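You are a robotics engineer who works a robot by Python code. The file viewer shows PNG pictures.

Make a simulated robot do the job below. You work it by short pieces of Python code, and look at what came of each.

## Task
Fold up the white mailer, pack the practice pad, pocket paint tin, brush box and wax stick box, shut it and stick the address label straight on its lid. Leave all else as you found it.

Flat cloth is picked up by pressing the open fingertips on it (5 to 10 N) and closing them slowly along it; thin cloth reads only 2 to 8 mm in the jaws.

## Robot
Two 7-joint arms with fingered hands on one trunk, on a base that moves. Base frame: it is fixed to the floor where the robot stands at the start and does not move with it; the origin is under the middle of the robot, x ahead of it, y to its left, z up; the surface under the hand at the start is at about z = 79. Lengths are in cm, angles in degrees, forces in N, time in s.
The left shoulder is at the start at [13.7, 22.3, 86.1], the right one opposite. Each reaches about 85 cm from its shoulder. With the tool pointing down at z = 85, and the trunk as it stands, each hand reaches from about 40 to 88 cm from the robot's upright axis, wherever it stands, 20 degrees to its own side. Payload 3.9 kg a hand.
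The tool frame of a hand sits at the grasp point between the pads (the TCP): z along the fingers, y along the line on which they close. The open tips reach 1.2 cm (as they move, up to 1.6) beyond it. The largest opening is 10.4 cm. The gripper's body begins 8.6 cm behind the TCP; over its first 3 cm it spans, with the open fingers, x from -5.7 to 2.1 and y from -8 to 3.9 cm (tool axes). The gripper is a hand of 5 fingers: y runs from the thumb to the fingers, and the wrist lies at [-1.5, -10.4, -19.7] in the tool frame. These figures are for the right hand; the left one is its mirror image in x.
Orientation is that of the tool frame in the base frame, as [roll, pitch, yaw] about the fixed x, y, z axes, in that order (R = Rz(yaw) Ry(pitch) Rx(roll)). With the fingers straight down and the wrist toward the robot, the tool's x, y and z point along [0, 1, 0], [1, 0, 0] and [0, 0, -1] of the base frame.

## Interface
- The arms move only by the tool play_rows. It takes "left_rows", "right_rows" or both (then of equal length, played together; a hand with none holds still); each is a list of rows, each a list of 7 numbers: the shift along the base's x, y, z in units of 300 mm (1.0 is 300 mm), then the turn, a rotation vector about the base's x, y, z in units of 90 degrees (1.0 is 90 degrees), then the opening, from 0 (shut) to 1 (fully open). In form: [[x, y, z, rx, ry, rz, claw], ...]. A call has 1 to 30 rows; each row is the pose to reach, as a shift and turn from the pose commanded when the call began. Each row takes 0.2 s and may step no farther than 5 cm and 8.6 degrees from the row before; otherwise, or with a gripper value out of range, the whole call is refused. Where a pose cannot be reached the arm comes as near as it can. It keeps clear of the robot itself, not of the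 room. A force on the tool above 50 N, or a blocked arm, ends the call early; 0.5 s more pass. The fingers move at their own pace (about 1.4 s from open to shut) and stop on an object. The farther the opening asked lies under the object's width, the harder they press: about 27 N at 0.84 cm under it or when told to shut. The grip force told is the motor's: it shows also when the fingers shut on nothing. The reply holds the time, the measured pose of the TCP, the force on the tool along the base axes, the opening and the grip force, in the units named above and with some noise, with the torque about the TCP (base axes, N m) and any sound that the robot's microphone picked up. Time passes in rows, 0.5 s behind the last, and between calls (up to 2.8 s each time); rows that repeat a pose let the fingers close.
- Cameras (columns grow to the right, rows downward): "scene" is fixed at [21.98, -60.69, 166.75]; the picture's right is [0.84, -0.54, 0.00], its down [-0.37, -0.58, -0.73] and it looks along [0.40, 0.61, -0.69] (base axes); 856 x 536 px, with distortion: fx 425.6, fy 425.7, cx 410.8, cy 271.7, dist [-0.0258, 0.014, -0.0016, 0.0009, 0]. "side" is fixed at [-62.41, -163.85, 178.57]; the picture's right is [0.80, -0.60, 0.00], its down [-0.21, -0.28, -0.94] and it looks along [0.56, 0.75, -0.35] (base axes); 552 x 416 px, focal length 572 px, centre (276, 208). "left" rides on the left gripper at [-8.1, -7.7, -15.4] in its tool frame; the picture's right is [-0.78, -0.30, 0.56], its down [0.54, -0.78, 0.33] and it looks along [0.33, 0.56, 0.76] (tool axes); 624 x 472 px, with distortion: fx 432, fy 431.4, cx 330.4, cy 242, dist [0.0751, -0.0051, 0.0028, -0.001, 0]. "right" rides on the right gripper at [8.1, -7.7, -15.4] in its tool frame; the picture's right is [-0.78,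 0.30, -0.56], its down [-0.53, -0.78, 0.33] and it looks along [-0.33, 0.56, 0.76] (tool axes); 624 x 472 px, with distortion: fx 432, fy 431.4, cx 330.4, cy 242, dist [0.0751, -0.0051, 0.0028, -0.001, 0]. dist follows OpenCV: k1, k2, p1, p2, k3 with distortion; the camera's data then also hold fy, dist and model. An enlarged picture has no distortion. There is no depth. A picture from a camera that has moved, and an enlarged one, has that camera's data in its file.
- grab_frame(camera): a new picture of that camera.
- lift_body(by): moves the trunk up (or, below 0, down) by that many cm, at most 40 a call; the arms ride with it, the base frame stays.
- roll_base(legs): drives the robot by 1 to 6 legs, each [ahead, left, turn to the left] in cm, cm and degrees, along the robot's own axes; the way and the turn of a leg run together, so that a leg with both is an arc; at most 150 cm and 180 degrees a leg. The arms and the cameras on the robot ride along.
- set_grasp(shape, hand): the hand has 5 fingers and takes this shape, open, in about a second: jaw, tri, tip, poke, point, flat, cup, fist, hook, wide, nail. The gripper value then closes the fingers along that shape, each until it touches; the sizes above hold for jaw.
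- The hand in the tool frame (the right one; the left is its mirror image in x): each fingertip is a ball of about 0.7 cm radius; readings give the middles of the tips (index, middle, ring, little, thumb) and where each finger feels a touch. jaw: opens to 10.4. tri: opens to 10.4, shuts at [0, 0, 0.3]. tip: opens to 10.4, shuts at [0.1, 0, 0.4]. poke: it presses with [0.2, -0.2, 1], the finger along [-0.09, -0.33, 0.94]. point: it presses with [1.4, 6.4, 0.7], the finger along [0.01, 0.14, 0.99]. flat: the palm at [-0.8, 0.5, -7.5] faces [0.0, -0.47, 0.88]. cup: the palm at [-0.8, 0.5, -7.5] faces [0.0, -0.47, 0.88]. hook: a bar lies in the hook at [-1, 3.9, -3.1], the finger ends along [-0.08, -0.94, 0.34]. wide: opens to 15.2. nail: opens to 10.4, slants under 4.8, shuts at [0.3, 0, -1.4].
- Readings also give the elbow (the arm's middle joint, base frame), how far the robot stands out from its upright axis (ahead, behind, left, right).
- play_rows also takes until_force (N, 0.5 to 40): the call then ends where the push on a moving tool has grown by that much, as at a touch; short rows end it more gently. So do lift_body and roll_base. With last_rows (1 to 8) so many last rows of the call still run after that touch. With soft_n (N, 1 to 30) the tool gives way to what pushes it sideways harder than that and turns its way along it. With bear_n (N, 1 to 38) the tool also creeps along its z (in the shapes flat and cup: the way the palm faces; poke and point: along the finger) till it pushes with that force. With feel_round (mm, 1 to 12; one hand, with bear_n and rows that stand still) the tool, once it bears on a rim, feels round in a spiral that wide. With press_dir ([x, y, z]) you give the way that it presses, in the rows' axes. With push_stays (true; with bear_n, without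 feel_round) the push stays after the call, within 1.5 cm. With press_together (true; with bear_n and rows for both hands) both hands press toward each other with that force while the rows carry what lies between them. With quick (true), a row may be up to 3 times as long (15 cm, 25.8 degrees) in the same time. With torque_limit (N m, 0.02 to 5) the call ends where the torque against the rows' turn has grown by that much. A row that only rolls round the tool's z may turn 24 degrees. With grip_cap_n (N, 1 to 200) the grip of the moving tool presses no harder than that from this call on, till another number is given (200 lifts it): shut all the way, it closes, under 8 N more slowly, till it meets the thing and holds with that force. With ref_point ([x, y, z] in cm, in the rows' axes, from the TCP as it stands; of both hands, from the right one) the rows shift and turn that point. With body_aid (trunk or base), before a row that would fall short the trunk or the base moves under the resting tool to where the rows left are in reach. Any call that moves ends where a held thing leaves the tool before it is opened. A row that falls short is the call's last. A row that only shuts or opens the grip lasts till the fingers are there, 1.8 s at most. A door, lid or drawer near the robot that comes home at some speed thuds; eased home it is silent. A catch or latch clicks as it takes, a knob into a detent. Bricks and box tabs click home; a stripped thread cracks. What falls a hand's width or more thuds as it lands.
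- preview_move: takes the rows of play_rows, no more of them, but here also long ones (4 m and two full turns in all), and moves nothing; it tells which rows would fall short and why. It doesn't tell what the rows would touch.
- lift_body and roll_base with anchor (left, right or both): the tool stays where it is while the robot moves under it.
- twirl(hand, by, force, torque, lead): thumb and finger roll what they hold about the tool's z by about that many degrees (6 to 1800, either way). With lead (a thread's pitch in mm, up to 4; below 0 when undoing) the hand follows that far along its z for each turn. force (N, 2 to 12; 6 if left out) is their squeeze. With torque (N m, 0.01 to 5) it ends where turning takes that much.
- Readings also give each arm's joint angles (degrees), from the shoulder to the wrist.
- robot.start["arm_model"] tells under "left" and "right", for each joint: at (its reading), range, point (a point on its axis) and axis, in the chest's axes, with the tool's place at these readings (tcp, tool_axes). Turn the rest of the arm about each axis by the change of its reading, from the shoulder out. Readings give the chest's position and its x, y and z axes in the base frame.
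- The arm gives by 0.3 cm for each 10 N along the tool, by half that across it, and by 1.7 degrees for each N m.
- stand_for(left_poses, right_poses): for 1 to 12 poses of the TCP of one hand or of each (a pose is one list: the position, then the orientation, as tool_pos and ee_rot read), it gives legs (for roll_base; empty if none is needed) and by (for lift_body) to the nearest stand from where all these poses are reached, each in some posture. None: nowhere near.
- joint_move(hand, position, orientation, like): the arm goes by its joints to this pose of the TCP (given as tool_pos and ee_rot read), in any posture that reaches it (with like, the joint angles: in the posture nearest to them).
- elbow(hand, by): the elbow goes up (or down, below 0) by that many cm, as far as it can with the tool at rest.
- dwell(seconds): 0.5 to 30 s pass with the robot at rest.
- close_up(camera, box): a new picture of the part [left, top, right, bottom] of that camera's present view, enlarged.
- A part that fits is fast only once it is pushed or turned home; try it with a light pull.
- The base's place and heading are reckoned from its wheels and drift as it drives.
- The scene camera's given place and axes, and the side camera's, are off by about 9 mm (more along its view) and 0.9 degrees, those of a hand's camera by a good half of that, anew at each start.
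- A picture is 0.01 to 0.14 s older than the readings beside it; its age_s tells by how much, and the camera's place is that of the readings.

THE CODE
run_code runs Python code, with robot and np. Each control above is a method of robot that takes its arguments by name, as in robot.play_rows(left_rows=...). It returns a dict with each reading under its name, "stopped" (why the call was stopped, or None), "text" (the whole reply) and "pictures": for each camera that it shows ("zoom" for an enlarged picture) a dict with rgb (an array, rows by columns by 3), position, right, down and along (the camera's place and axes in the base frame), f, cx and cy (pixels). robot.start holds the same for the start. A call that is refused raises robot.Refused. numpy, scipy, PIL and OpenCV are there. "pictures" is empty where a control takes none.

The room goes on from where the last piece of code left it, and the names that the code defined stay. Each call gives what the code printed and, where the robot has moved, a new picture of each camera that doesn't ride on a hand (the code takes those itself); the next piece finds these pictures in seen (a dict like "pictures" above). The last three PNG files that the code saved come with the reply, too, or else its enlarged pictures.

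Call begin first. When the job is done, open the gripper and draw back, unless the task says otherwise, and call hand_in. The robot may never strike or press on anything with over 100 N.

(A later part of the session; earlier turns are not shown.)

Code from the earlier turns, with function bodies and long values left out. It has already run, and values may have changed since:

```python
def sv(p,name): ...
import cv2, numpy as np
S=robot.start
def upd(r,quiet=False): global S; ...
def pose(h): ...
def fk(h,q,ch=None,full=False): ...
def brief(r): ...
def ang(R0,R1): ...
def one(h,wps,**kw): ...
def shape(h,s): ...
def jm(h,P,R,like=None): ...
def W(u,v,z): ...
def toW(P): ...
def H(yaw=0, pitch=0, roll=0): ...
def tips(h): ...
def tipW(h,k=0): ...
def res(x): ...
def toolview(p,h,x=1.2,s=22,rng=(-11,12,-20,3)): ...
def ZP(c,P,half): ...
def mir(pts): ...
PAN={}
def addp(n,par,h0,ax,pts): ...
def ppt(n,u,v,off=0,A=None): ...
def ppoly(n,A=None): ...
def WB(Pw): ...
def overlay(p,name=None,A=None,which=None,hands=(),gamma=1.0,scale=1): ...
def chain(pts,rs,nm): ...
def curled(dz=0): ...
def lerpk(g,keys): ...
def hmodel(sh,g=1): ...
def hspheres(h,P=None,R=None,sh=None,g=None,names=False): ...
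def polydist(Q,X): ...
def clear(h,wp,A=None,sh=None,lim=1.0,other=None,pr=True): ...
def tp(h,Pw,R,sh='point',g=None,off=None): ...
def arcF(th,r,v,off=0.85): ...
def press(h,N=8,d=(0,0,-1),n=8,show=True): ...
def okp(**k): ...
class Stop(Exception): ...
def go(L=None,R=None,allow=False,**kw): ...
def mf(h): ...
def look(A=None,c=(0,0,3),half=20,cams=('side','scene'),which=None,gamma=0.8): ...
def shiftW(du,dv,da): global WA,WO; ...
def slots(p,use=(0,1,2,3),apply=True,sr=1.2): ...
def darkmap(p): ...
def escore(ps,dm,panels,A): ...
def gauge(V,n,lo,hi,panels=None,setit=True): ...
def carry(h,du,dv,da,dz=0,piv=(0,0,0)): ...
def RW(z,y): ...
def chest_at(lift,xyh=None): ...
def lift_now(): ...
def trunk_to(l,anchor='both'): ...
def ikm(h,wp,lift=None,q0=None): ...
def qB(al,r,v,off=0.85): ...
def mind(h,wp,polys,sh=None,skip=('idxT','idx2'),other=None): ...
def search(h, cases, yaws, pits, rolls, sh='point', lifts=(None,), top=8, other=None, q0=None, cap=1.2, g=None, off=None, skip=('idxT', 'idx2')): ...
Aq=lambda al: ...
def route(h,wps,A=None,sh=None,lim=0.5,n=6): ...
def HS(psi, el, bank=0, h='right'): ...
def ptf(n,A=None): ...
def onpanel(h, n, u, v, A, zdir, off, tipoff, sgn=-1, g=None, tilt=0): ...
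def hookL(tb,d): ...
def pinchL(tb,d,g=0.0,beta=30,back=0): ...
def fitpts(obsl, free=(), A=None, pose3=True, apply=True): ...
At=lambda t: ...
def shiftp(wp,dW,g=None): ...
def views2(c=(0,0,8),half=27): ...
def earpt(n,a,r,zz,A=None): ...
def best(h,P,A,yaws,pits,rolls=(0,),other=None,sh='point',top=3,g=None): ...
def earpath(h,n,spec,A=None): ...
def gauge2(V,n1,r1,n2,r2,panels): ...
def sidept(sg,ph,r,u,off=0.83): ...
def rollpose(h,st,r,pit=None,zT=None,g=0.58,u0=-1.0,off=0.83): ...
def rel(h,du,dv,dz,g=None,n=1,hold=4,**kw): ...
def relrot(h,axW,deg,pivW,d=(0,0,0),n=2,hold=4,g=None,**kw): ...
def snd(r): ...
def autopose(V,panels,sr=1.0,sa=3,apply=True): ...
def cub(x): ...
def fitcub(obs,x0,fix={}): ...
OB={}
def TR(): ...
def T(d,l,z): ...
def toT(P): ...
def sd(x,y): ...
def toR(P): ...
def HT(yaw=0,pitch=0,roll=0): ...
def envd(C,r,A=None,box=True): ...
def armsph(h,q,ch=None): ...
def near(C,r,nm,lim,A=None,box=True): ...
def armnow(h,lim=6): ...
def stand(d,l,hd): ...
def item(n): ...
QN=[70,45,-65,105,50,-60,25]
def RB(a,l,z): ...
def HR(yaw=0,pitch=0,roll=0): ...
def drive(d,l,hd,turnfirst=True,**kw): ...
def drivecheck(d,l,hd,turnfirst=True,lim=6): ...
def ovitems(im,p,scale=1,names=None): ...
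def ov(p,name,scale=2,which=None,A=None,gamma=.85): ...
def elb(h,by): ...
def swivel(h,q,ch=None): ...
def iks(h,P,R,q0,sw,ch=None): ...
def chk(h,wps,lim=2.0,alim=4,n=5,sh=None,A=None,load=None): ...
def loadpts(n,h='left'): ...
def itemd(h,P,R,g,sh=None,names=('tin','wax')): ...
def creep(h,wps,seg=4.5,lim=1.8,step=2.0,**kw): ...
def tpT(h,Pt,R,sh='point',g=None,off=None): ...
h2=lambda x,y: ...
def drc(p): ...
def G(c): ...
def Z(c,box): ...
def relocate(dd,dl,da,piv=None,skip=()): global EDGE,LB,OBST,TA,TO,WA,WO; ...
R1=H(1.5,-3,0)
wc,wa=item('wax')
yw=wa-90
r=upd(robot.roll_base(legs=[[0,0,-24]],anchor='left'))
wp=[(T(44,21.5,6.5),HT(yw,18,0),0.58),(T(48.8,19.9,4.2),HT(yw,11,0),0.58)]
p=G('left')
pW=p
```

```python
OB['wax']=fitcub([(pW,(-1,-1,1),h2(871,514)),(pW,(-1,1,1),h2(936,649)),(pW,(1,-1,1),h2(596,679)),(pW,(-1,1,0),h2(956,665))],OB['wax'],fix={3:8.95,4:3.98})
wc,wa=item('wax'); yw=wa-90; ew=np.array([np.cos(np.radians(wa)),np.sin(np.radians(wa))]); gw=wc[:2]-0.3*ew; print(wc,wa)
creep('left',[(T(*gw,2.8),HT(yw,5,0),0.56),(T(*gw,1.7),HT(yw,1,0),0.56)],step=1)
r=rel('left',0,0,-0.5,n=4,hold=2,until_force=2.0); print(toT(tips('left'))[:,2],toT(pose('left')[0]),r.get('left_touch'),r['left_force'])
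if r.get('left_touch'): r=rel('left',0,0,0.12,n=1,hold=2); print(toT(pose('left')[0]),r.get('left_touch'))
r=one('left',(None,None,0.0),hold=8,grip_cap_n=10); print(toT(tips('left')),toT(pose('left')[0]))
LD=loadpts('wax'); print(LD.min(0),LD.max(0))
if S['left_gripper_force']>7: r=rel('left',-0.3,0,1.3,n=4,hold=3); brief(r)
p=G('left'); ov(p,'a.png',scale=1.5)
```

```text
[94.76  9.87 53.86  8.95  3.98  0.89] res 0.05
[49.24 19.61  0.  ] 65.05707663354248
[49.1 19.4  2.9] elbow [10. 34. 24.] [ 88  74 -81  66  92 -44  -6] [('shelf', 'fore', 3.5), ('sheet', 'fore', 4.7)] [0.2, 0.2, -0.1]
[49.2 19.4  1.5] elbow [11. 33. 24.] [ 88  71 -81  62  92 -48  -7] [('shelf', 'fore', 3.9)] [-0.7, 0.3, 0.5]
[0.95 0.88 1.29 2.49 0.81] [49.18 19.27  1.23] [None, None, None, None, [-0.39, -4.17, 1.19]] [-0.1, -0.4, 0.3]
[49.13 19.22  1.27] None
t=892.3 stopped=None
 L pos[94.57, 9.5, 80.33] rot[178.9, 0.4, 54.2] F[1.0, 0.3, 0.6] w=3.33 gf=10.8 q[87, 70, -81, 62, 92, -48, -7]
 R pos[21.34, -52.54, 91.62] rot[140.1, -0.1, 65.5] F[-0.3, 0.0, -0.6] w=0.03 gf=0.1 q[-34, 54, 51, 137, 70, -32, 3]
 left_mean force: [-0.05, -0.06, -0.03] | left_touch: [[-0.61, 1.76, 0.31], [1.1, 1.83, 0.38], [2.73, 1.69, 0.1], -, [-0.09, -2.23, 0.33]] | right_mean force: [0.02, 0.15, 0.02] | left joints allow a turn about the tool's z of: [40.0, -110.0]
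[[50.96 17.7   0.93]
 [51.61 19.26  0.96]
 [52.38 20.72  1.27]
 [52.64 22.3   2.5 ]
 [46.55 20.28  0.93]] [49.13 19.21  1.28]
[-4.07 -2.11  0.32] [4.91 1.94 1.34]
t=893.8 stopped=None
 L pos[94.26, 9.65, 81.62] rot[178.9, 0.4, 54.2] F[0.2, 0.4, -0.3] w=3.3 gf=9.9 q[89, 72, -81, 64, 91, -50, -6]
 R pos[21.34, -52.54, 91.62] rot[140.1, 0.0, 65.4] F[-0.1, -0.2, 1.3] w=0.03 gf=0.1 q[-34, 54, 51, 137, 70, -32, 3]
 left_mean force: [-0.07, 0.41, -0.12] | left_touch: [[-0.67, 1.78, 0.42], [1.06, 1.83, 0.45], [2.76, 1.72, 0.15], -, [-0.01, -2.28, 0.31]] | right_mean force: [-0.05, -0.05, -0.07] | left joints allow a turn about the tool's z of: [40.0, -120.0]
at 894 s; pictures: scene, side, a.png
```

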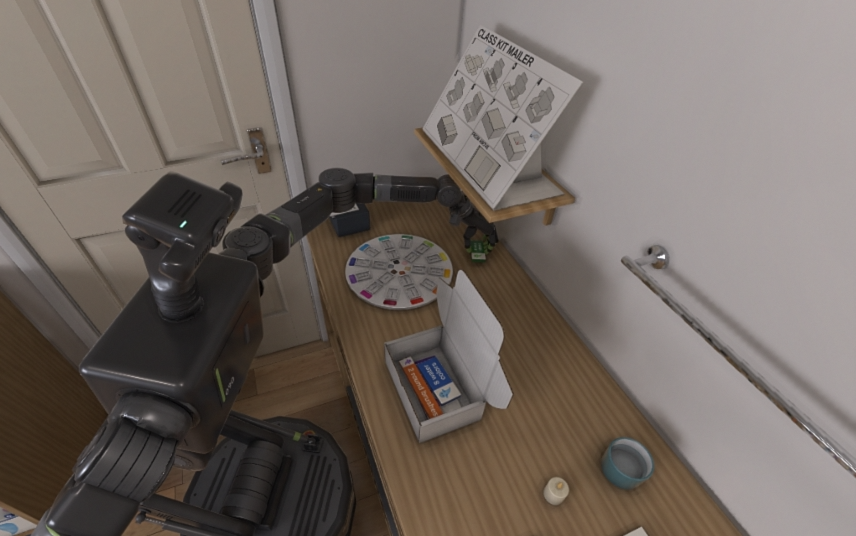

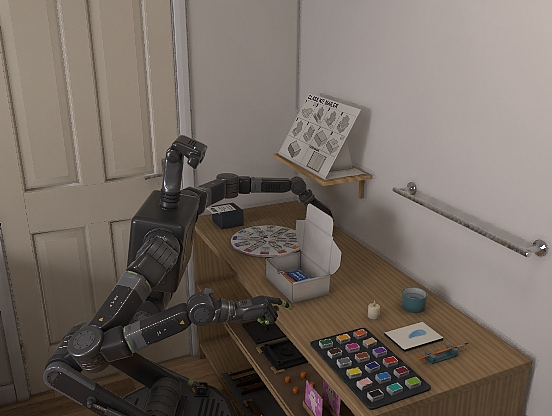

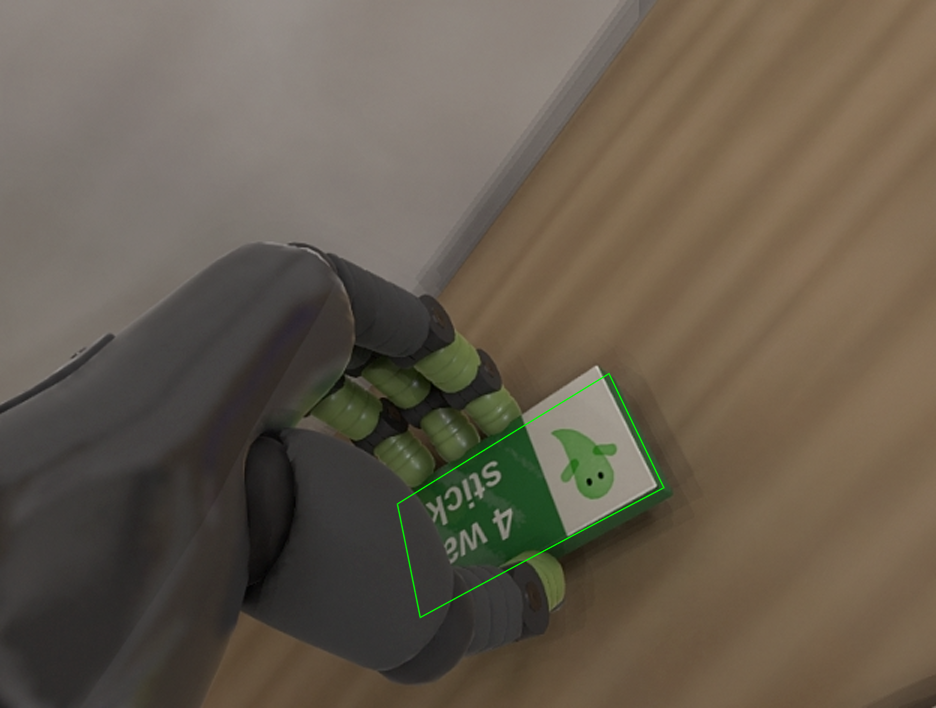

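```python
OBwax=OB.pop('wax')
wp=[(T(48,19.5,4.2),HT(yw,11,0),0.0),(T(43,19,6.5),HT(yw,18,0),0.0),(T(33,14,10),HT(yw,15,0),0.0),(T(24,10,13),HT(-25,8,0),0.0)]
chk('left',wp,lim=3,alim=5,load=LD)
creep('left',wp,seg=7,lim=2,step=2)
trunk_to(24,anchor='left')
wp=[(T(15,-2,14),HT(-15,3,0),0.0),(W(-1.5,1.5,13),H(0,1,0),0.0),(W(0.6,-0.3,10),H(0,1,0),0.0)]
chk('left',wp,lim=3,alim=5,load=LD); print(okp(L=wp))
```

```text
0 [78, 79, -70, 74, 88, -39, -3] err 0.0 {'table/mid': 1.8, 'shelf/for': 3.2, 'sheet/for': 4.4, 'table/loa': 1.5, 'table/thb': 2.1}
1 [118, 91, -115, 93, 79, -29, 12] err 0.0 {'shelf/for': 4.0, 'table/loa': 3.0, 'palette/loa': 2.6}
2 [101, 99, -90, 119, 64, -45, 34] err 0.0 {}
3 [76, 101, -57, 134, 69, -60, 46] err 0.0 {}
[47.9 19.5  4.3] elbow [ 7. 37. 24.] [ 85  79 -80  75  90 -38  -2] [('shelf', 'fore', 3.5), ('sheet', 'fore', 4.9)] [0.9, -0.1, 0.7]
[42.9 19.   6.4] elbow [ 2. 41. 26.] [ 83  91 -80  93  80 -28  12] [] [-0.1, -0.6, 0.6]
[37.9 16.6  8.3] elbow [-0. 42. 27.] [ 83  96 -78 107  70 -35  26] [] [0.1, -0.1, 0.0]
[33.  14.  10.1] elbow [-2. 43. 27.] [ 84  99 -75 118  65 -42  36] [] [0.0, 0.3, 0.2]
[28.7 12.1 11.6] elbow [-3. 43. 27.] [ 87 100 -71 127  66 -53  40] [] [-0.1, 0.0, -0.1]
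[23.8  9.9 12.9] elbow [-2. 43. 27.] [ 88 100 -67 135  70 -63  45] [] [-0.5, 0.3, -0.5]
t=902.7 stopped=None
 L pos[67.85, 5.29, 91.9] rot[172.4, 0.0, 53.5] F[-0.3, 0.1, -1.1] w=3.29 gf=10.4 q[81, 93, -88, 129, 48, -50, 55]
 R pos[21.14, -52.57, 100.62] rot[140.0, 0.0, 65.4] F[0.1, 0.3, 0.0] w=0.03 gf=0.1 q[-24, 51, 39, 133, 66, -39, 0]
 left_touch: [[-0.52, 1.83, 0.39], [1.04, 1.64, 0.36], [2.69, 1.69, 0.15], -, [-0.02, -2.18, 0.31]]
[11.05, 2.86, 115.03] [0.7697, -0.6357, -0.0586] [-26.4, 12.7]
0 [99, 64, -103, 141, 45, -84, 94] err 0.0 {}
1 [95, 30, -98, 117, 54, -99, 114] err 0.0 {}
2 [92, 28, -100, 110, 50, -95, 112] err 0.0 {}
True
at 903 s; pictures: scene, side
```

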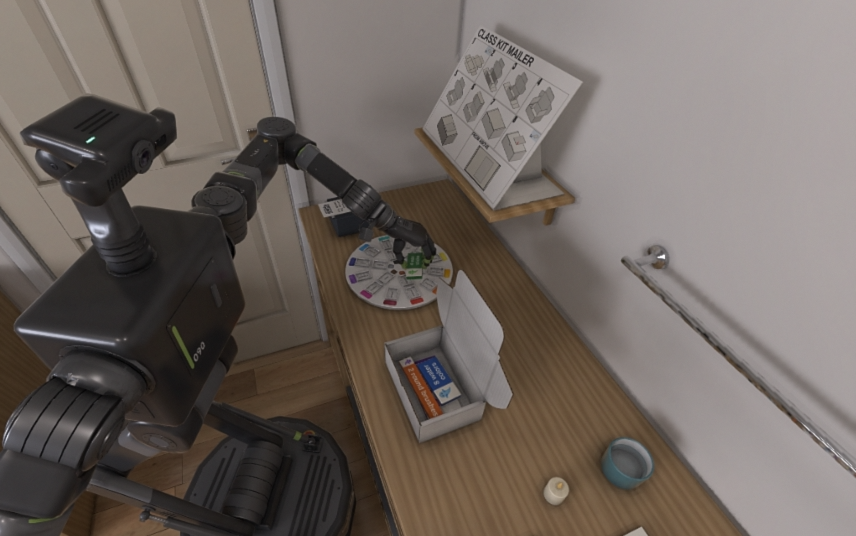

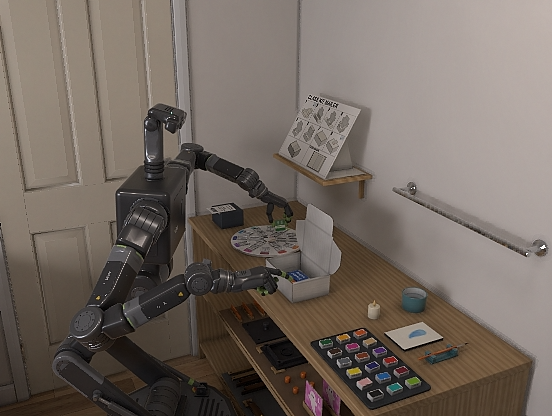

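```python
R1=H(2,3,0)
wp=[(T(15,-2,14),HT(-15,3,0),0.0),(W(-1.5,1.5,13),R1,0.0),(W(0.9,-0.3,10),R1,0.0),(W(0.9,-0.3,5.0),R1,0.0)]
clear('left',(W(0.9,-0.3,3.8),R1,0.46),lim=1.5)
go(L=wp,step=2,astep=5,hold=2,show=False)
r=rel('left',0,0,-1.6,n=10,hold=0,until_force=1.8); brief(r); print(toW(pose('left')[0]))
one('left',(None,None,0.46),hold=5,show=False); print(toW(tips('left')),S['left_width'],S.get('left_touch'))
go(L=[(W(0.7,-0.3,7),R1,0.46),(W(-1,0,15),H(-5,0,3),0.5)],step=1.5,hold=2,show=False)
p=G('left'); overlay(p,'a.png',scale=1.5); sv(ZP('scene',W(0,0,4),17),'b.png')
```

```text
[('B', 'mid1', 0.7), ('lid', 'mid1', 0.7)]
t=910.6 stopped=stopped in row 9 (left hand): the force on the tool changed by as much as was asked; the commanded pose now lies on the row's line, as far along as the tool got
 L pos[56.62, -21.11, 83.09] rot[176.7, -0.1, 80.5] F[0.2, 0.3, 0.8] w=3.37 gf=10.1 q[83, 26, -101, 107, 40, -95, 115]
 R pos[21.16, -52.71, 100.6] rot[140.0, 0.0, 65.4] F[-0.2, 0.0, -0.3] w=0.03 gf=0.1 q[-24, 51, 39, 133, 66, -39, 0]
 left_touch: [[-0.63, 1.82, 0.45], [0.97, 1.79, 0.31], [2.73, 1.64, 0.09], -, [-0.07, -2.23, 0.28]] | left joints allow a turn about the tool's z of: [80.0, -70.0] | stopped in row 9 (left hand): the force on the tool changed by as much as was asked; the commanded pose now lies on the row's line, as far along as the tool got
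[ 1.23 -0.53  4.04]
[[ 4.4  -1.03  3.84]
 [ 4.32  0.65  3.82]
 [ 4.25  2.34  4.19]
 [ 4.4   3.7   5.54]
 [-2.   -0.74  3.58]] 4.73 None
at 915 s; pictures: scene, side, a.png, b.png
```

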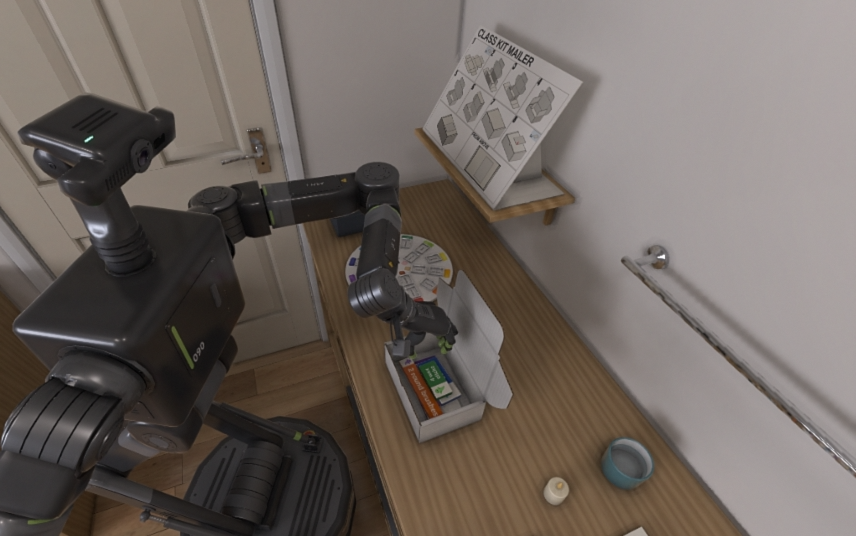

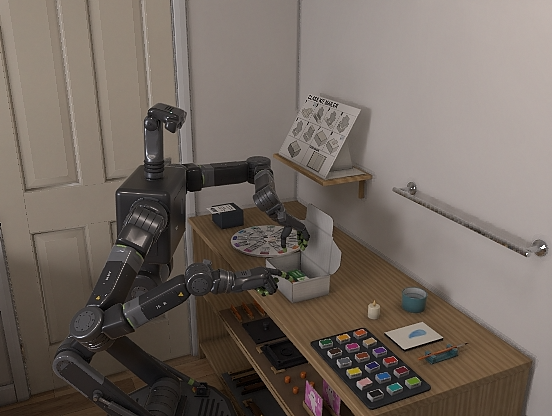

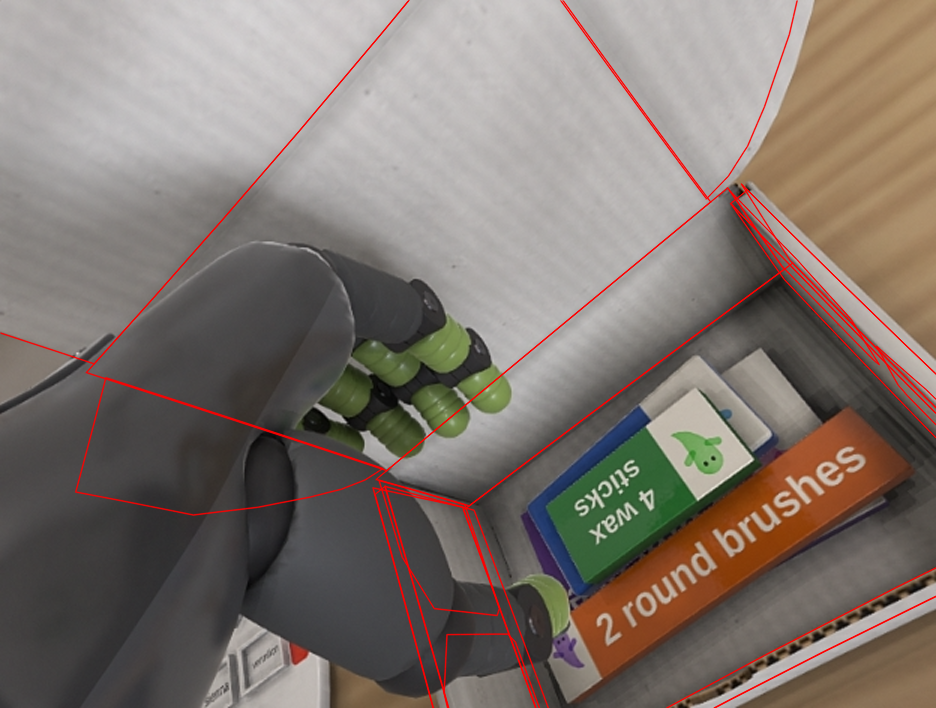

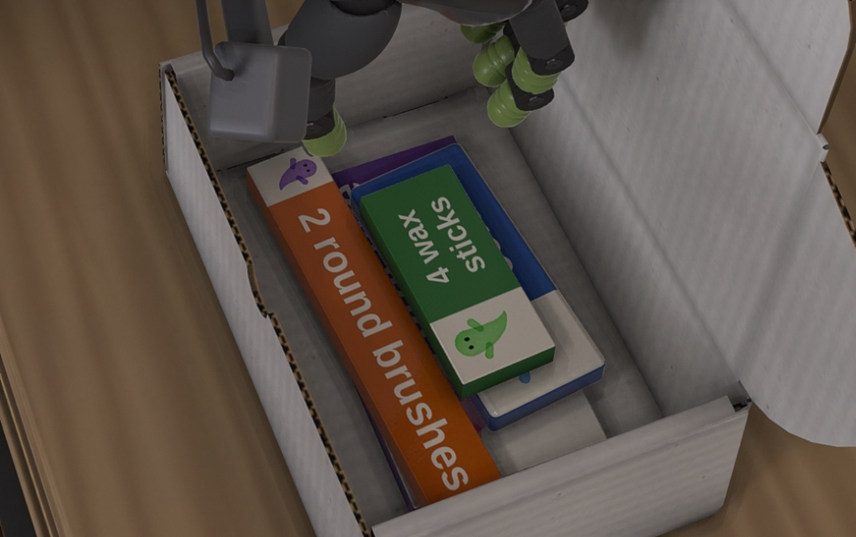

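```python
print(PAN['wR']); print(PAN['tuck']); print(PAN['lid']); print(PAN['B']); print(PAN['sR']); print(PAN['F'])
pl=(RB(46,20,112),HR(-15,25),0.6)
wl=[(W(-4,6,23),H(-25,10,0),0.6),pl]
chk('left',wl,lim=4)
go(L=wl,show=True); print(toT(S['left_elbow']))
w=drivecheck(-31.5,-17.7,0,turnfirst=False,lim=9)
```

```text
{'par': 'lid', 'h0': array([ 0.  , -9.7 ,  0.12]), 'ax': array([-1.,  0.,  0.]), 'pts': array([[ 14.7 ,  -9.7 ,   0.12],
       [ 14.9 , -10.8 ,   0.12],
       [ 15.5 , -11.9 ,   0.12],
       [ 16.5 , -13.  ,   0.12],
       [ 18.3 , -14.6 ,   0.12],
       [ 20.6 , -16.1 ,   0.12],
       [ 25.5 , -16.1 ,   0.12],
       [ 27.7 ,  -9.7 ,   0.12]])}
{'par': 'lid', 'h0': array([28.3 ,  0.  ,  0.12]), 'ax': array([ 0., -1.,  0.]), 'pts': array([[28.3 , -9.25,  0.12],
       [28.3 ,  9.25,  0.12],
       [33.1 ,  9.25,  0.12],
       [34.5 ,  8.65,  0.12],
       [35.1 ,  7.25,  0.12],
       [35.1 , -7.25,  0.12],
       [34.5 , -8.65,  0.12],
       [33.1 , -9.25,  0.12]])}
{'par': 'B', 'h0': array([14.4 ,  0.  ,  0.12]), 'ax': array([ 0., -1.,  0.]), 'pts': array([[14.4 , -9.75,  0.12],
       [14.4 ,  9.75,  0.12],
       [28.3 ,  9.75,  0.12],
       [28.3 , -9.75,  0.12]])}
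{'par': 'base', 'h0': array([7.1 , 0.  , 0.12]), 'ax': array([ 0., -1.,  0.]), 'pts': array([[  7.1 , -10.55,   0.12],
       [  7.1 ,  10.55,   0.12],
       [ 14.4 ,  10.55,   0.12],
       [ 14.4 , -10.55,   0.12]])}
{'par': 'oR', 'h0': array([  0.  , -18.15,   0.12]), 'ax': array([-1.,  0.,  0.]), 'pts': array([[ -6.9 , -18.15,   0.12],
       [  6.9 , -18.15,   0.12],
       [  6.9 , -18.9 ,   0.12],
       [ -6.9 , -18.9 ,   0.12]])}
{'par': 'base', 'h0': array([-7.1 ,  0.  ,  0.12]), 'ax': array([0., 1., 0.]), 'pts': array([[ -7.1 , -10.55,   0.12],
       [ -7.1 ,  10.55,   0.12],
       [-14.4 ,  10.55,   0.12],
       [-14.4 , -10.55,   0.12]])}
0 [101, 47, -87, 138, 53, -94, 91] err 0.0 {}
1 [123, 69, -100, 132, 59, -58, 62] err 0.0 {}
t=918.1 stopped=None
 L pos[60.02, -12.51, 111.92] rot[155.2, 0.1, 35.3] F[-0.5, 0.9, 1.1] w=6.18 gf=0.2 q[106, 68, -79, 133, 59, -65, 58]
 R pos[21.25, -52.55, 100.73] rot[140.0, 0.0, 65.4] F[0.5, -0.5, -0.1] w=0.03 gf=0.2 q[-24, 51, 39, 133, 66, -39, 1]
 left joints allow a turn about the tool's z of: [220.0, -110.0]
[ 8.85 33.97 38.88]
drive near: {'tuck': ('lmidT', 6.0)}
at 918 s; pictures: scene, side
```

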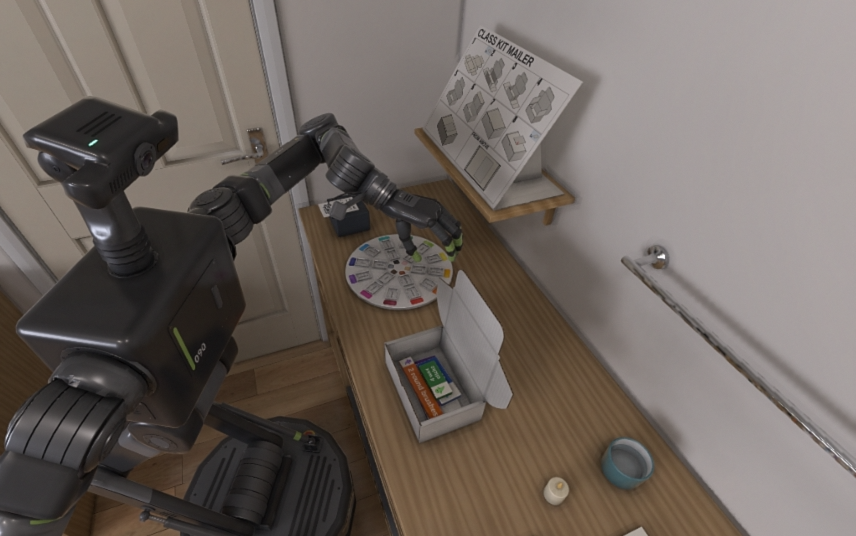

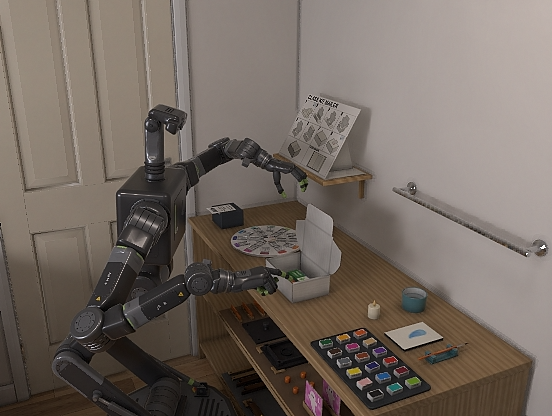

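```python
def wingtip(h,beta,r=4.3,fu=19.3,lid=None,off=0.87):
    sg=1 if h=='left' else -1; n='wL' if h=='left' else 'wR'; A={n:beta}
    if lid is not None: A['lid']=lid
    return ppt(n,fu,sg*(9.7+r),-off,A)
def wingpose(h,beta,yaw,pitch=38,roll=0,**k):
    sg=1 if h=='left' else -1
    return tp(h,wingtip(h,beta,**k),H(-sg*yaw,pitch,-sg*roll))
def holdpose(h,dz=0,u=-2.5,yaw=72,pitch=16):
    sg=1 if h=='left' else -1
    return tp(h,(u,sg*10.65,8.15+dz),H(-sg*yaw,pitch))
for b,y in [(0,92),(30,92),(60,88),(90,78),(120,62),(130,58)]:
    print(b,wingtip('right',b).round(1),clear('right',wingpose('right',b,y),A={'wR':b},sh='point',lim=1.5,pr=False))
PS=[('right',holdpose('right')),('left',wingpose('left',0,92)),('left',wingpose('left',120,62)),('left',holdpose('left')),('right',wingpose('right',0,92)),('right',wingpose('right',120,62)),
    ('right',(W(8.8,0,26),H(0,-5),0)),('right',(W(5,0,21),H(0,80),0)),('right',(W(3,0,18),H(5,5),1)),('right',(W(-3,0,11),H(5,14),1)),('right',(W(-3,0,8.6),H(5,0),1))]
for st,lf in [((-31.5,-17.7,0),22),((-33,-17.7,0),18),((-31,-17.7,0),27)]:
    ch=chest_at(lf,stand(*st)); print(st,lf)
    for h,w in PS:
        q,e=iks(h,w[0],w[1],np.array(QN,float),75 if h=='left' else -75,ch); print('  ',h,q.round().astype(int).tolist(),round(e,1),near(*armsph(h,q,ch),5))
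```

```text
0 [  8.8 -14.   12.2] [('wR', 'idx1', -0.0)]
30 [  6.5 -13.9  12.4] [('wR', 'idxT', 0.1)]
60 [  4.6 -12.6  12.6] [('wR', 'idxT', 0.1)]
90 [  3.6 -10.6  12.7] [('wR', 'idxT', 0.1)]
120 [ 3.8 -8.3 12.7] [('wR', 'idxT', 0.1)]
130 [ 4.1 -7.6 12.6] [('wR', 'idxT', 0.1)]
(-31.5, -17.7, 0) 22
   right [50, 59, -52, 107, 103, -50, -44] 0.0 []
   left [74, 29, -68, 30, 146, -90, -101] 0.0 []
   left [43, 55, -49, 101, 121, -31, -62] 0.0 []
   left [50, 59, -52, 106, 103, -51, -45] 0.0 []
   right [73, 30, -68, 33, 146, -89, -100] 0.0 []
   right [45, 56, -52, 101, 123, -29, -62] 0.0 []
   right [98, 11, -70, 79, 59, -97, 61] 0.0 []
   right [64, 20, -94, 108, -59, -93, 93] 0.0 []
   right [86, 19, -74, 106, 44, -95, 73] 0.0 []
   right [76, 22, -83, 123, 23, -99, 85] 0.0 []
   right [77, 21, -81, 114, 39, -95, 81] 0.0 []
(-33, -17.7, 0) 18
   right [59, 61, -53, 109, 105, -53, -40] 0.0 []
   left [80, 33, -69, 37, 147, -89, -95] 0.0 []
   left [54, 58, -53, 104, 121, -30, -55] 0.0 []
   left [59, 61, -53, 108, 105, -53, -41] 0.0 []
   right [79, 34, -69, 39, 147, -87, -95] 0.0 []
   right [54, 58, -54, 105, 120, -29, -54] 0.0 []
   right [105, 10, -68, 75, 62, -99, 58] 0.0 []
   right [70, 20, -90, 112, -55, -92, 88] 0.0 []
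   right [93, 18, -71, 105, 48, -98, 71] 0.0 []
   right [83, 21, -79, 123, 29, -102, 84] 0.0 []
   right [84, 20, -77, 115, 44, -98, 80] 0.0 []
(-31, -17.7, 0) 27
   right [43, 56, -53, 101, 102, -48, -51] 0.0 []
   left [70, 18, -50, 7, 126, -99, -111] 0.9 []
   left [40, 52, -55, 93, 132, -29, -77] 0.0 []
   left [43, 56, -53, 100, 103, -48, -52] 0.0 []
   right [70, 18, -48, 7, 124, -99, -111] 0.7 []
   right [40, 52, -55, 94, 131, -28, -76] 0.0 []
   right [90, 12, -72, 80, 56, -93, 62] 0.0 []
   right [58, 18, -96, 100, -63, -92, 100] 0.0 []
   right [78, 20, -77, 105, 38, -90, 74] 0.0 []
   right [68, 22, -88, 118, 16, -93, 86] 0.0 []
   right [70, 21, -85, 110, 33, -89, 81] 0.0 []
at 918 s; pictures: none, as the robot has not moved
```

```python
drive(-32.2,-17.7,0,turnfirst=False)
print(toT(pose('left')[0]),toT(pose('right')[0]))
wl=[(W(-3,19,22),H(-45,15),None)]; wr=[(W(-4,-21,19),H(50,18),None)]
chk('left',wl,lim=4); chk('right',wr,lim=4)
go(L=wl,R=wr,show=False); shape('left','point')
trunk_to(20)
wl=[tp('left',(-3,14,16),H(-65,16))]; wr=[tp('right',(-3,-14,16),H(65,16))]
go(L=wl,R=wr,hold=3)
V={'l':G('left'),'r':G('right')}
overlay(V['l'],'a.png',scale=1.6); overlay(V['r'],'b.png',scale=1.6)
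autopose(V,['F','tuck','wL','wR'],apply=False)
```

```text
t=920.7 stopped=None
 L pos[56.55, -0.07, 111.79] rot[155.0, 0.2, 64.1] F[-0.1, 0.4, 0.6] w=6.18 gf=0.0 q[106, 68, -79, 133, 59, -65, 58]
 R pos[41.95, -54.11, 100.67] rot[140.0, 0.0, 94.2] F[0.6, 0.2, -0.7] w=0.03 gf=0.0 q[-24, 51, 39, 133, 66, -39, 1]
[7.88, -10.68, -10.5] T [-31.99 -17.43] 0.6999999999999993 [51.7, 38.9, 58.6, 56.0]
[13.7   2.44 32.74] [  9.87 -53.41  21.62]
0 [85, 69, -74, 120, 86, -46, 6] err 0.0 {}
0 [33, 58, -15, 120, 83, -64, -11] err 0.0 {}
t=926.5 stopped=None
 L pos[56.43, -1.25, 101.3] rot[164.9, -0.2, 33.6] F[-0.9, 1.0, 0.6] w=0.0 gf=0.1 q[102, 70, -82, 122, 92, -48, 8]
 R pos[47.21, -40.27, 98.24] rot[162.1, 0.0, 128.6] F[-0.1, -0.1, 0.7] w=0.03 gf=0.0 q[-26, 109, 30, 123, 117, -24, -18]
[7.58, -10.75, 110.95] [0.9776, -0.1848, -0.1005] [-22.4, 16.7]
t=928.0 stopped=None
 L pos[55.14, 0.15, 93.15] rot[164.0, 0.4, 13.8] F[0.0, -0.3, -0.5] w=0.0 gf=0.1 q[87, 72, -82, 114, 116, -44, -36]
 R pos[47.48, -38.86, 93.16] rot[163.8, 0.1, 144.0] F[0.7, -0.3, -1.0] w=0.03 gf=0.1 q[-49, 111, 45, 115, 136, -31, -51]
 left_mean force: [-0.05, 0.36, -0.08] | right_mean force: [-0.49, 0.25, -0.15] | left joints allow a turn about the tool's z of: [160.0, -170.0] | right joints allow a turn about the tool's z of: [30.0, -160.0]
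autopose [14.93 -0.1   0.1  -0.75]
at 928 s; pictures: scene, side, a.png, b.png
```

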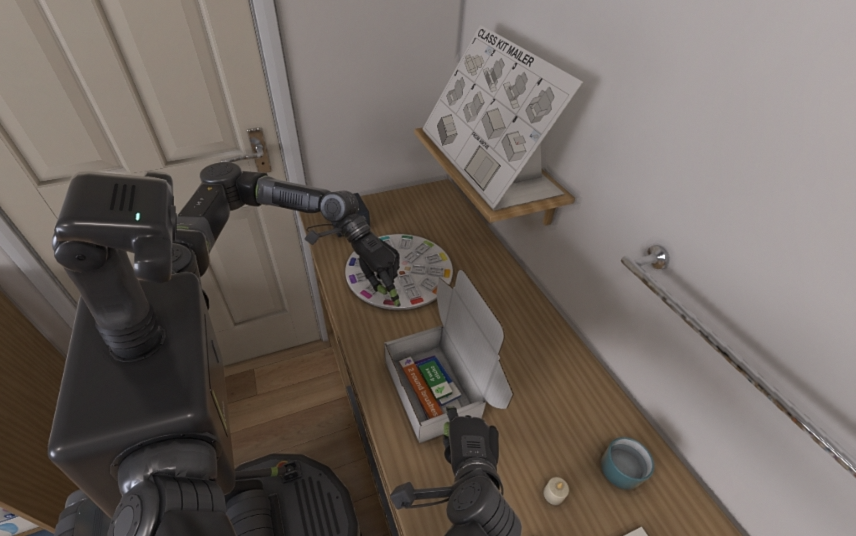

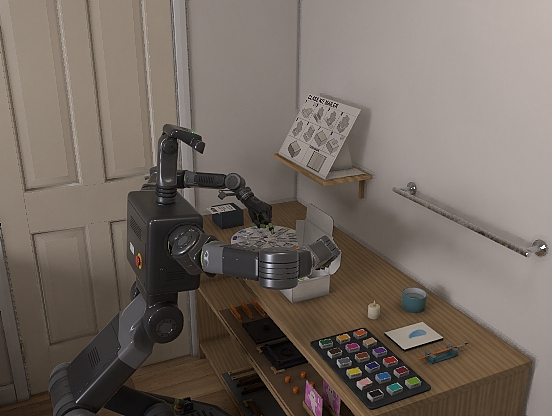

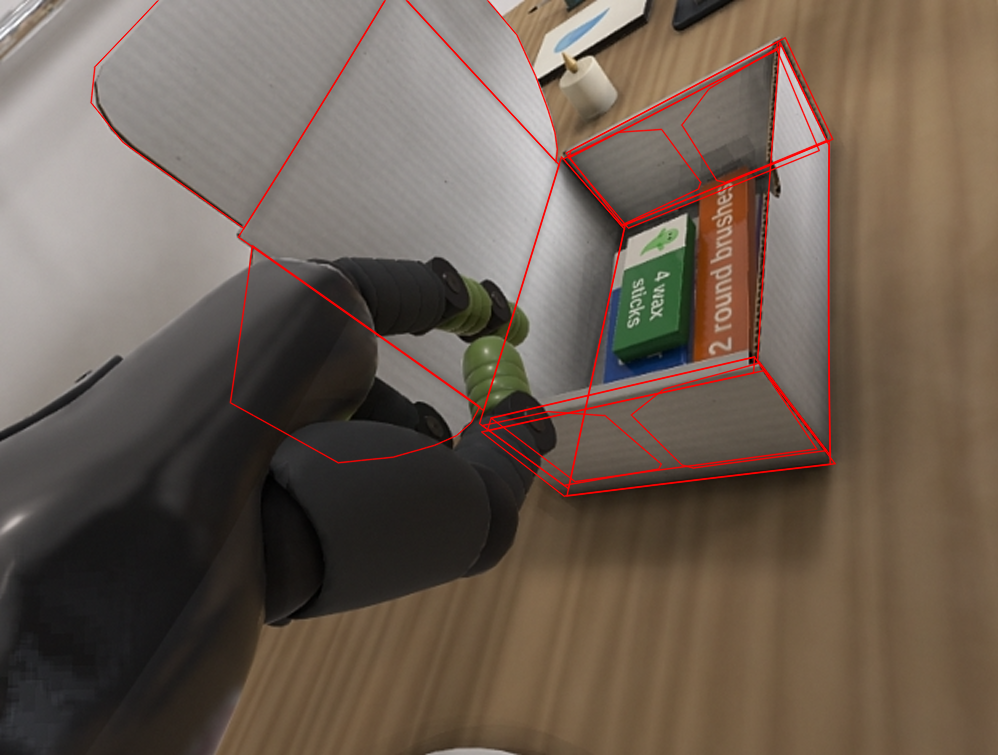

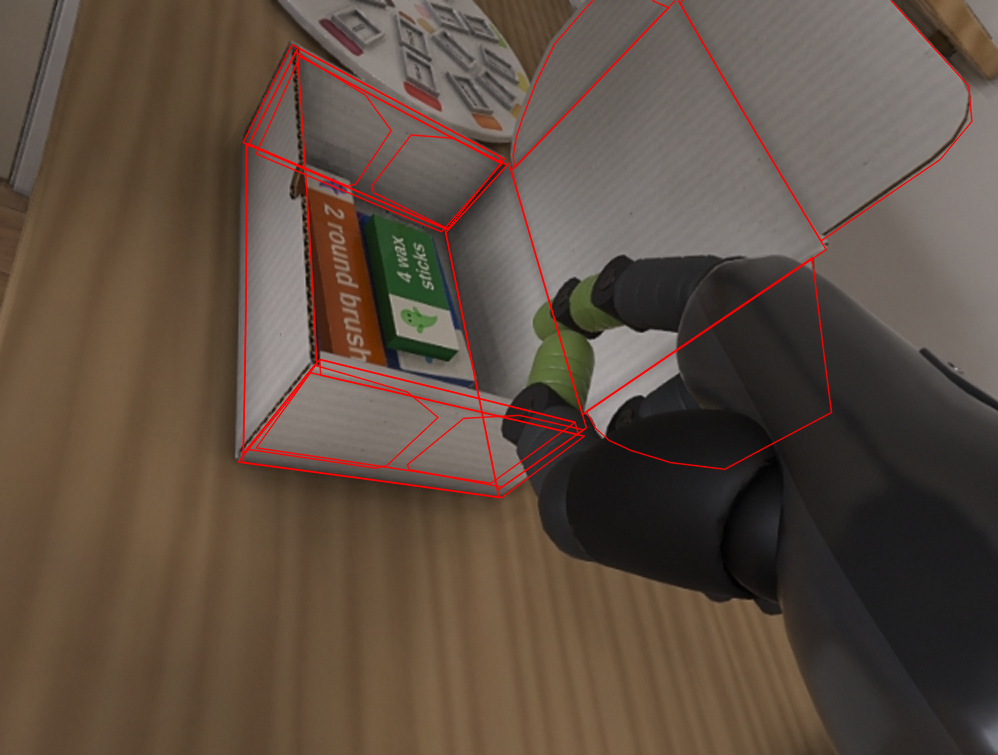

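```python
q0=np.array(S['right_joint angles']); P,R=pose('right')
for sw in (-55,-70):
    q1,e=iks('right',P,R,np.array([50,60,-52,110,103,-50,-40.]),sw)
    print(sw,q1.round(),e,[(toW(fk('right',q0+(q1-q0)*t)[0]).round(1).tolist(),round(ang(R,fk('right',q0+(q1-q0)*t)[1]))) for t in (0,.25,.5,.75,1)])
print(swivel('right',q0),swivel('left',S['left_joint angles']))
zl=Z('left',[280,0,560,320]); zr=Z('right',[100,0,400,320])
overlay(zl,'a.png',scale=1.7,which=['F','B','sL','sR']); overlay(zr,'b.png',scale=1.7,which=['F','B','sL','sR'])
print(ppoly('sL').round(2),ppoly('iL').round(2),ppoly('oL').round(2))
```

```text
-55 [ 39.  55. -18. 115.  94. -71. -27.] 2.0921910390593943e-13 [([-4.4, -20.0, 14.2], 0), ([-5.6, -28.9, 15.3], 9), ([-6.8, -31.5, 14.1], 12), ([-6.2, -27.7, 12.8], 9), ([-4.2, -19.7, 14.1], 0)]
-70 [ 50.  65. -37. 115. 102. -58. -29.] 4.006169835292496e-11 [([-4.4, -20.0, 14.2], 0), ([-5.1, -28.5, 15.2], 10), ([-6.0, -30.8, 14.3], 13), ([-5.5, -27.0, 13.3], 10), ([-4.2, -19.7, 14.1], 0)]
-106.05937280927368 87.92271253945637
[[-6.9  11.    7.27]
 [ 6.9  11.    7.27]
 [ 6.9  10.25  7.27]
 [-6.9  10.25  7.27]] [[-6.9  10.25  7.27]
 [ 6.9  10.25  7.27]
 [ 6.6  10.25  0.27]
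 [-6.6  10.25  0.27]] [[-7.3  11.    0.12]
 [ 7.3  11.    0.12]
 [ 7.3  11.    7.27]
 [-7.3  11.    7.27]]
at 928 s; pictures: a.png, b.png
```

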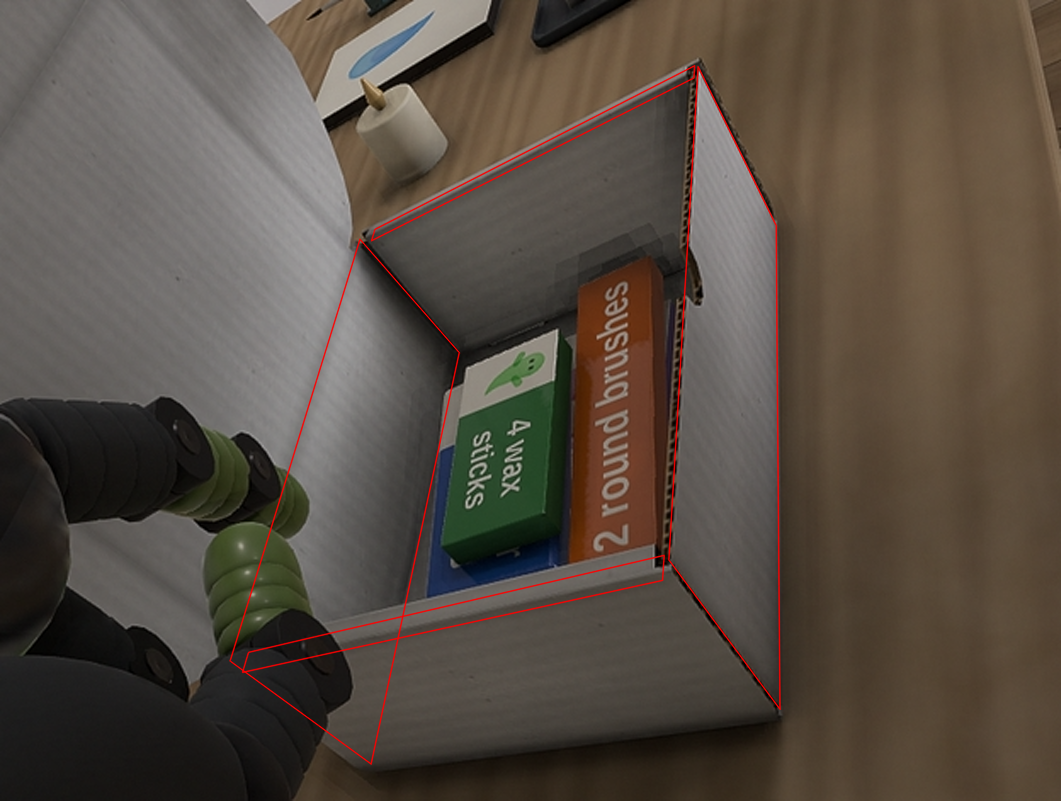

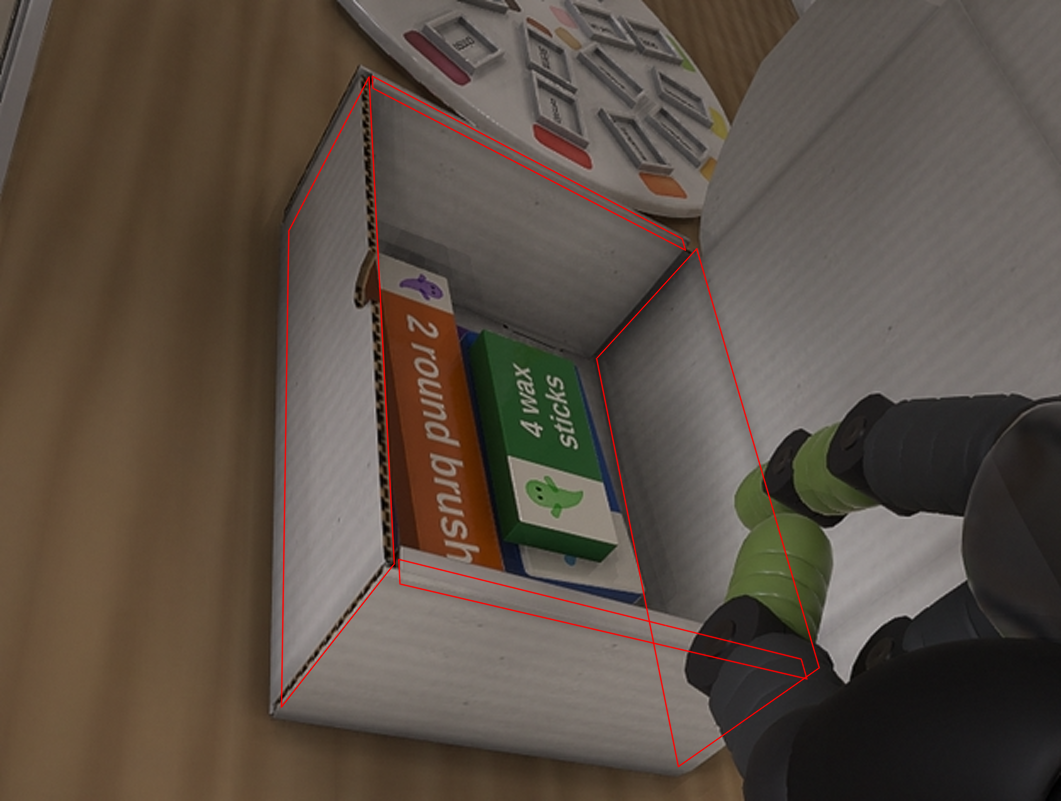

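```python
relocate(-0.1,0.05,-0.3)
jm('right',P,R,like=[50,65,-37,115,102,-58,-29])
def holdpose(h,dz=0,u=-2.5,yaw=72,pitch=16):
    sg=1 if h=='left' else -1
    return tp(h,(u,sg*10.55,8.2+dz),H(-sg*yaw,pitch))
def hold(h,N=10,**k):
    go(**{h[0].upper():[holdpose(h,4,**k),holdpose(h,0.7,**k)]},step=2,hold=1,show=False)
    t=tipW(h); w=holdpose(h,0,**k); sg=1 if h=='left' else -1
    r=rel(h,0,sg*10.55-t[1],-1.2,n=8,hold=0,until_force=2.5); print('touch',tipW(h),r.get(h+'_touch'))
    press(h,N,show=False); print('press',tipW(h),mf(h))
chk('right',[holdpose('right',4),holdpose('right',0.3)],lim=2)
hold('right')
overlay(G('right'),'b.png',scale=1.5)
wl=[tp('left',(9.8,19.5,15.5),H(-90,36)),shiftp(wingpose('left',0,92),(1.2,2.5,0)),shiftp(wingpose('left',0,92),(0.7,0,0))]
chk('left',wl,lim=2); print(okp(L=wl))
```

```text
t=931.9 stopped=None
 L pos[55.14, 0.15, 93.15] rot[164.1, 0.4, 13.8] F[0.4, 0.2, 0.0] w=0.0 gf=0.1 q[88, 72, -82, 114, 116, -44, -35]
 R pos[47.54, -38.95, 93.11] rot[163.8, 0.0, 144.0] F[0.1, -0.3, -0.5] w=0.03 gf=0.2 q[49, 65, -35, 115, 102, -59, -29]
0 [53, 59, -44, 110, 102, -58, -36] err 0.0 {}
1 [47, 58, -43, 108, 100, -56, -40] err 0.0 {'oR/idx': 0.5, 'iR/idx': 0.5, 'sR/idx': 0.4}
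touch [ -2.62 -10.48   8.06] [[1.41, 6.15, 0.54], None, None, None, None]
press [ -2.46 -10.51   8.  ] [-0.1  -0.89  7.55]
0 [86, 27, -84, 14, 158, -101, -102] err 0.0 {'wL/idx': 1.6}
1 [79, 16, 18, 7, 58, -107, -105] err 0.5 {'wL/idx': 1.5}
2 [79, 16, -9, 7, 85, -105, -103] err 0.4 {'wL/idx': 0.7}
PREVIEW: left hand would fall short: row 8 (row 8: joint 4 at its end (1 is at the shoulder); short by 2.0 cm and 1.0 degrees; another posture of the arm reaches the last pose; with body_aid the robot looks for a place from which the rows are in reach)
left 
False
at 938 s; pictures: scene, side, b.png
```

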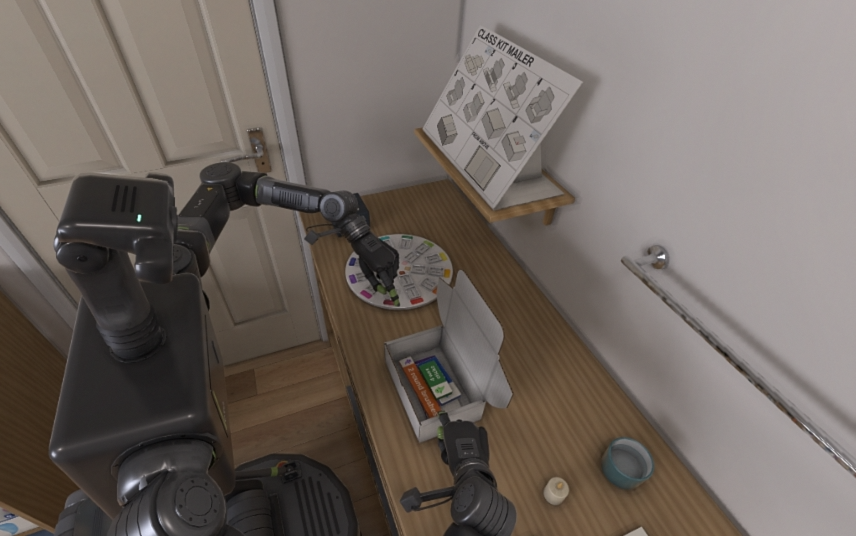

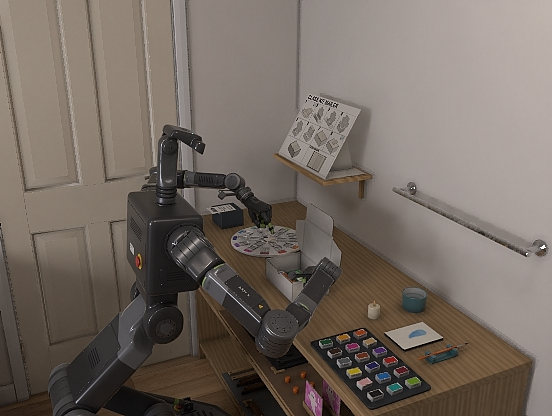

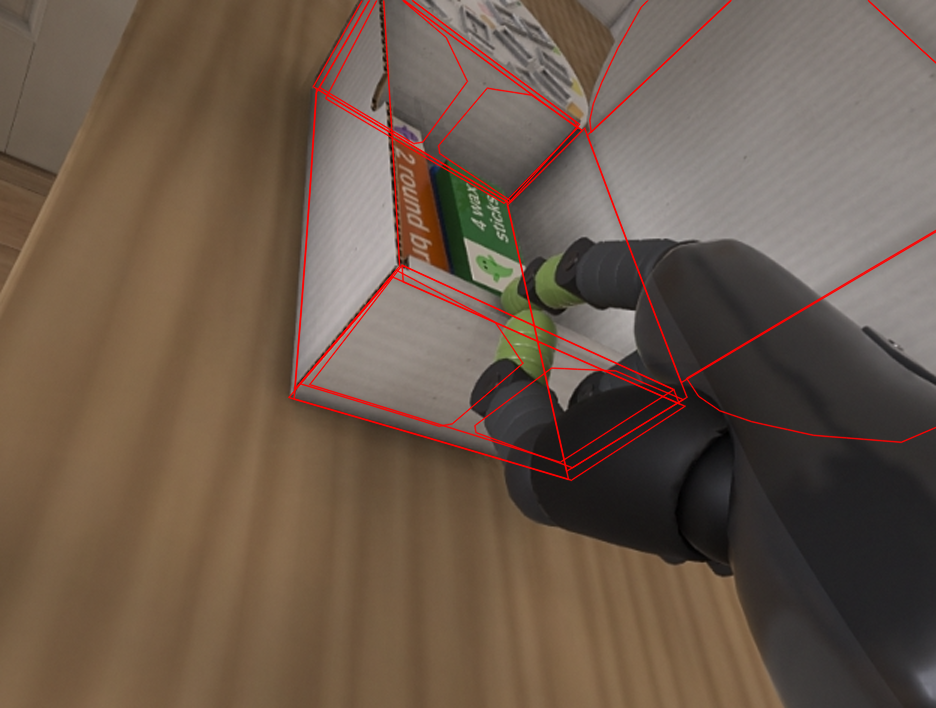

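```python
def wingpath(h,b0,b1,**k):
    return [wingpose(h,b,np.interp(b,[0,40,90,130],[80,80,72,56]),**k) for b in np.linspace(b0,b1,int(abs(b1-b0)/10)+1)]
wl=[tp('left',(6,19.5,15.5),H(-74,30)),shiftp(wingpose('left',0,78),(1.4,4.2,0.5)),shiftp(wingpose('left',0,80),(1.2,0,0))]
chk('left',wl,lim=2); print(okp(L=wl+wingpath('left',0,120)))
for b in (0,20,60,100,120): print(b,clear('left',wingpath('left',b,b)[0],A={'wL':b},lim=1.5,pr=False))
```

```text
0 [81, 59, -80, 74, 150, -60, -82] err 0.0 {}
1 [78, 44, -81, 50, 160, -72, -97] err 0.0 {'wL/idx': 1.8}
2 [78, 42, -82, 53, 160, -68, -96] err 0.0 {'wL/idx': 0.7}
True
0 [('wL', 'idx1', -0.5)]
20 [('wL', 'idxT', 0.1)]
60 [('wL', 'idxT', 0.1)]
100 [('wL', 'idxT', 0.1)]
120 [('wL', 'idxT', 0.1)]
at 938 s; pictures: scene, side
```

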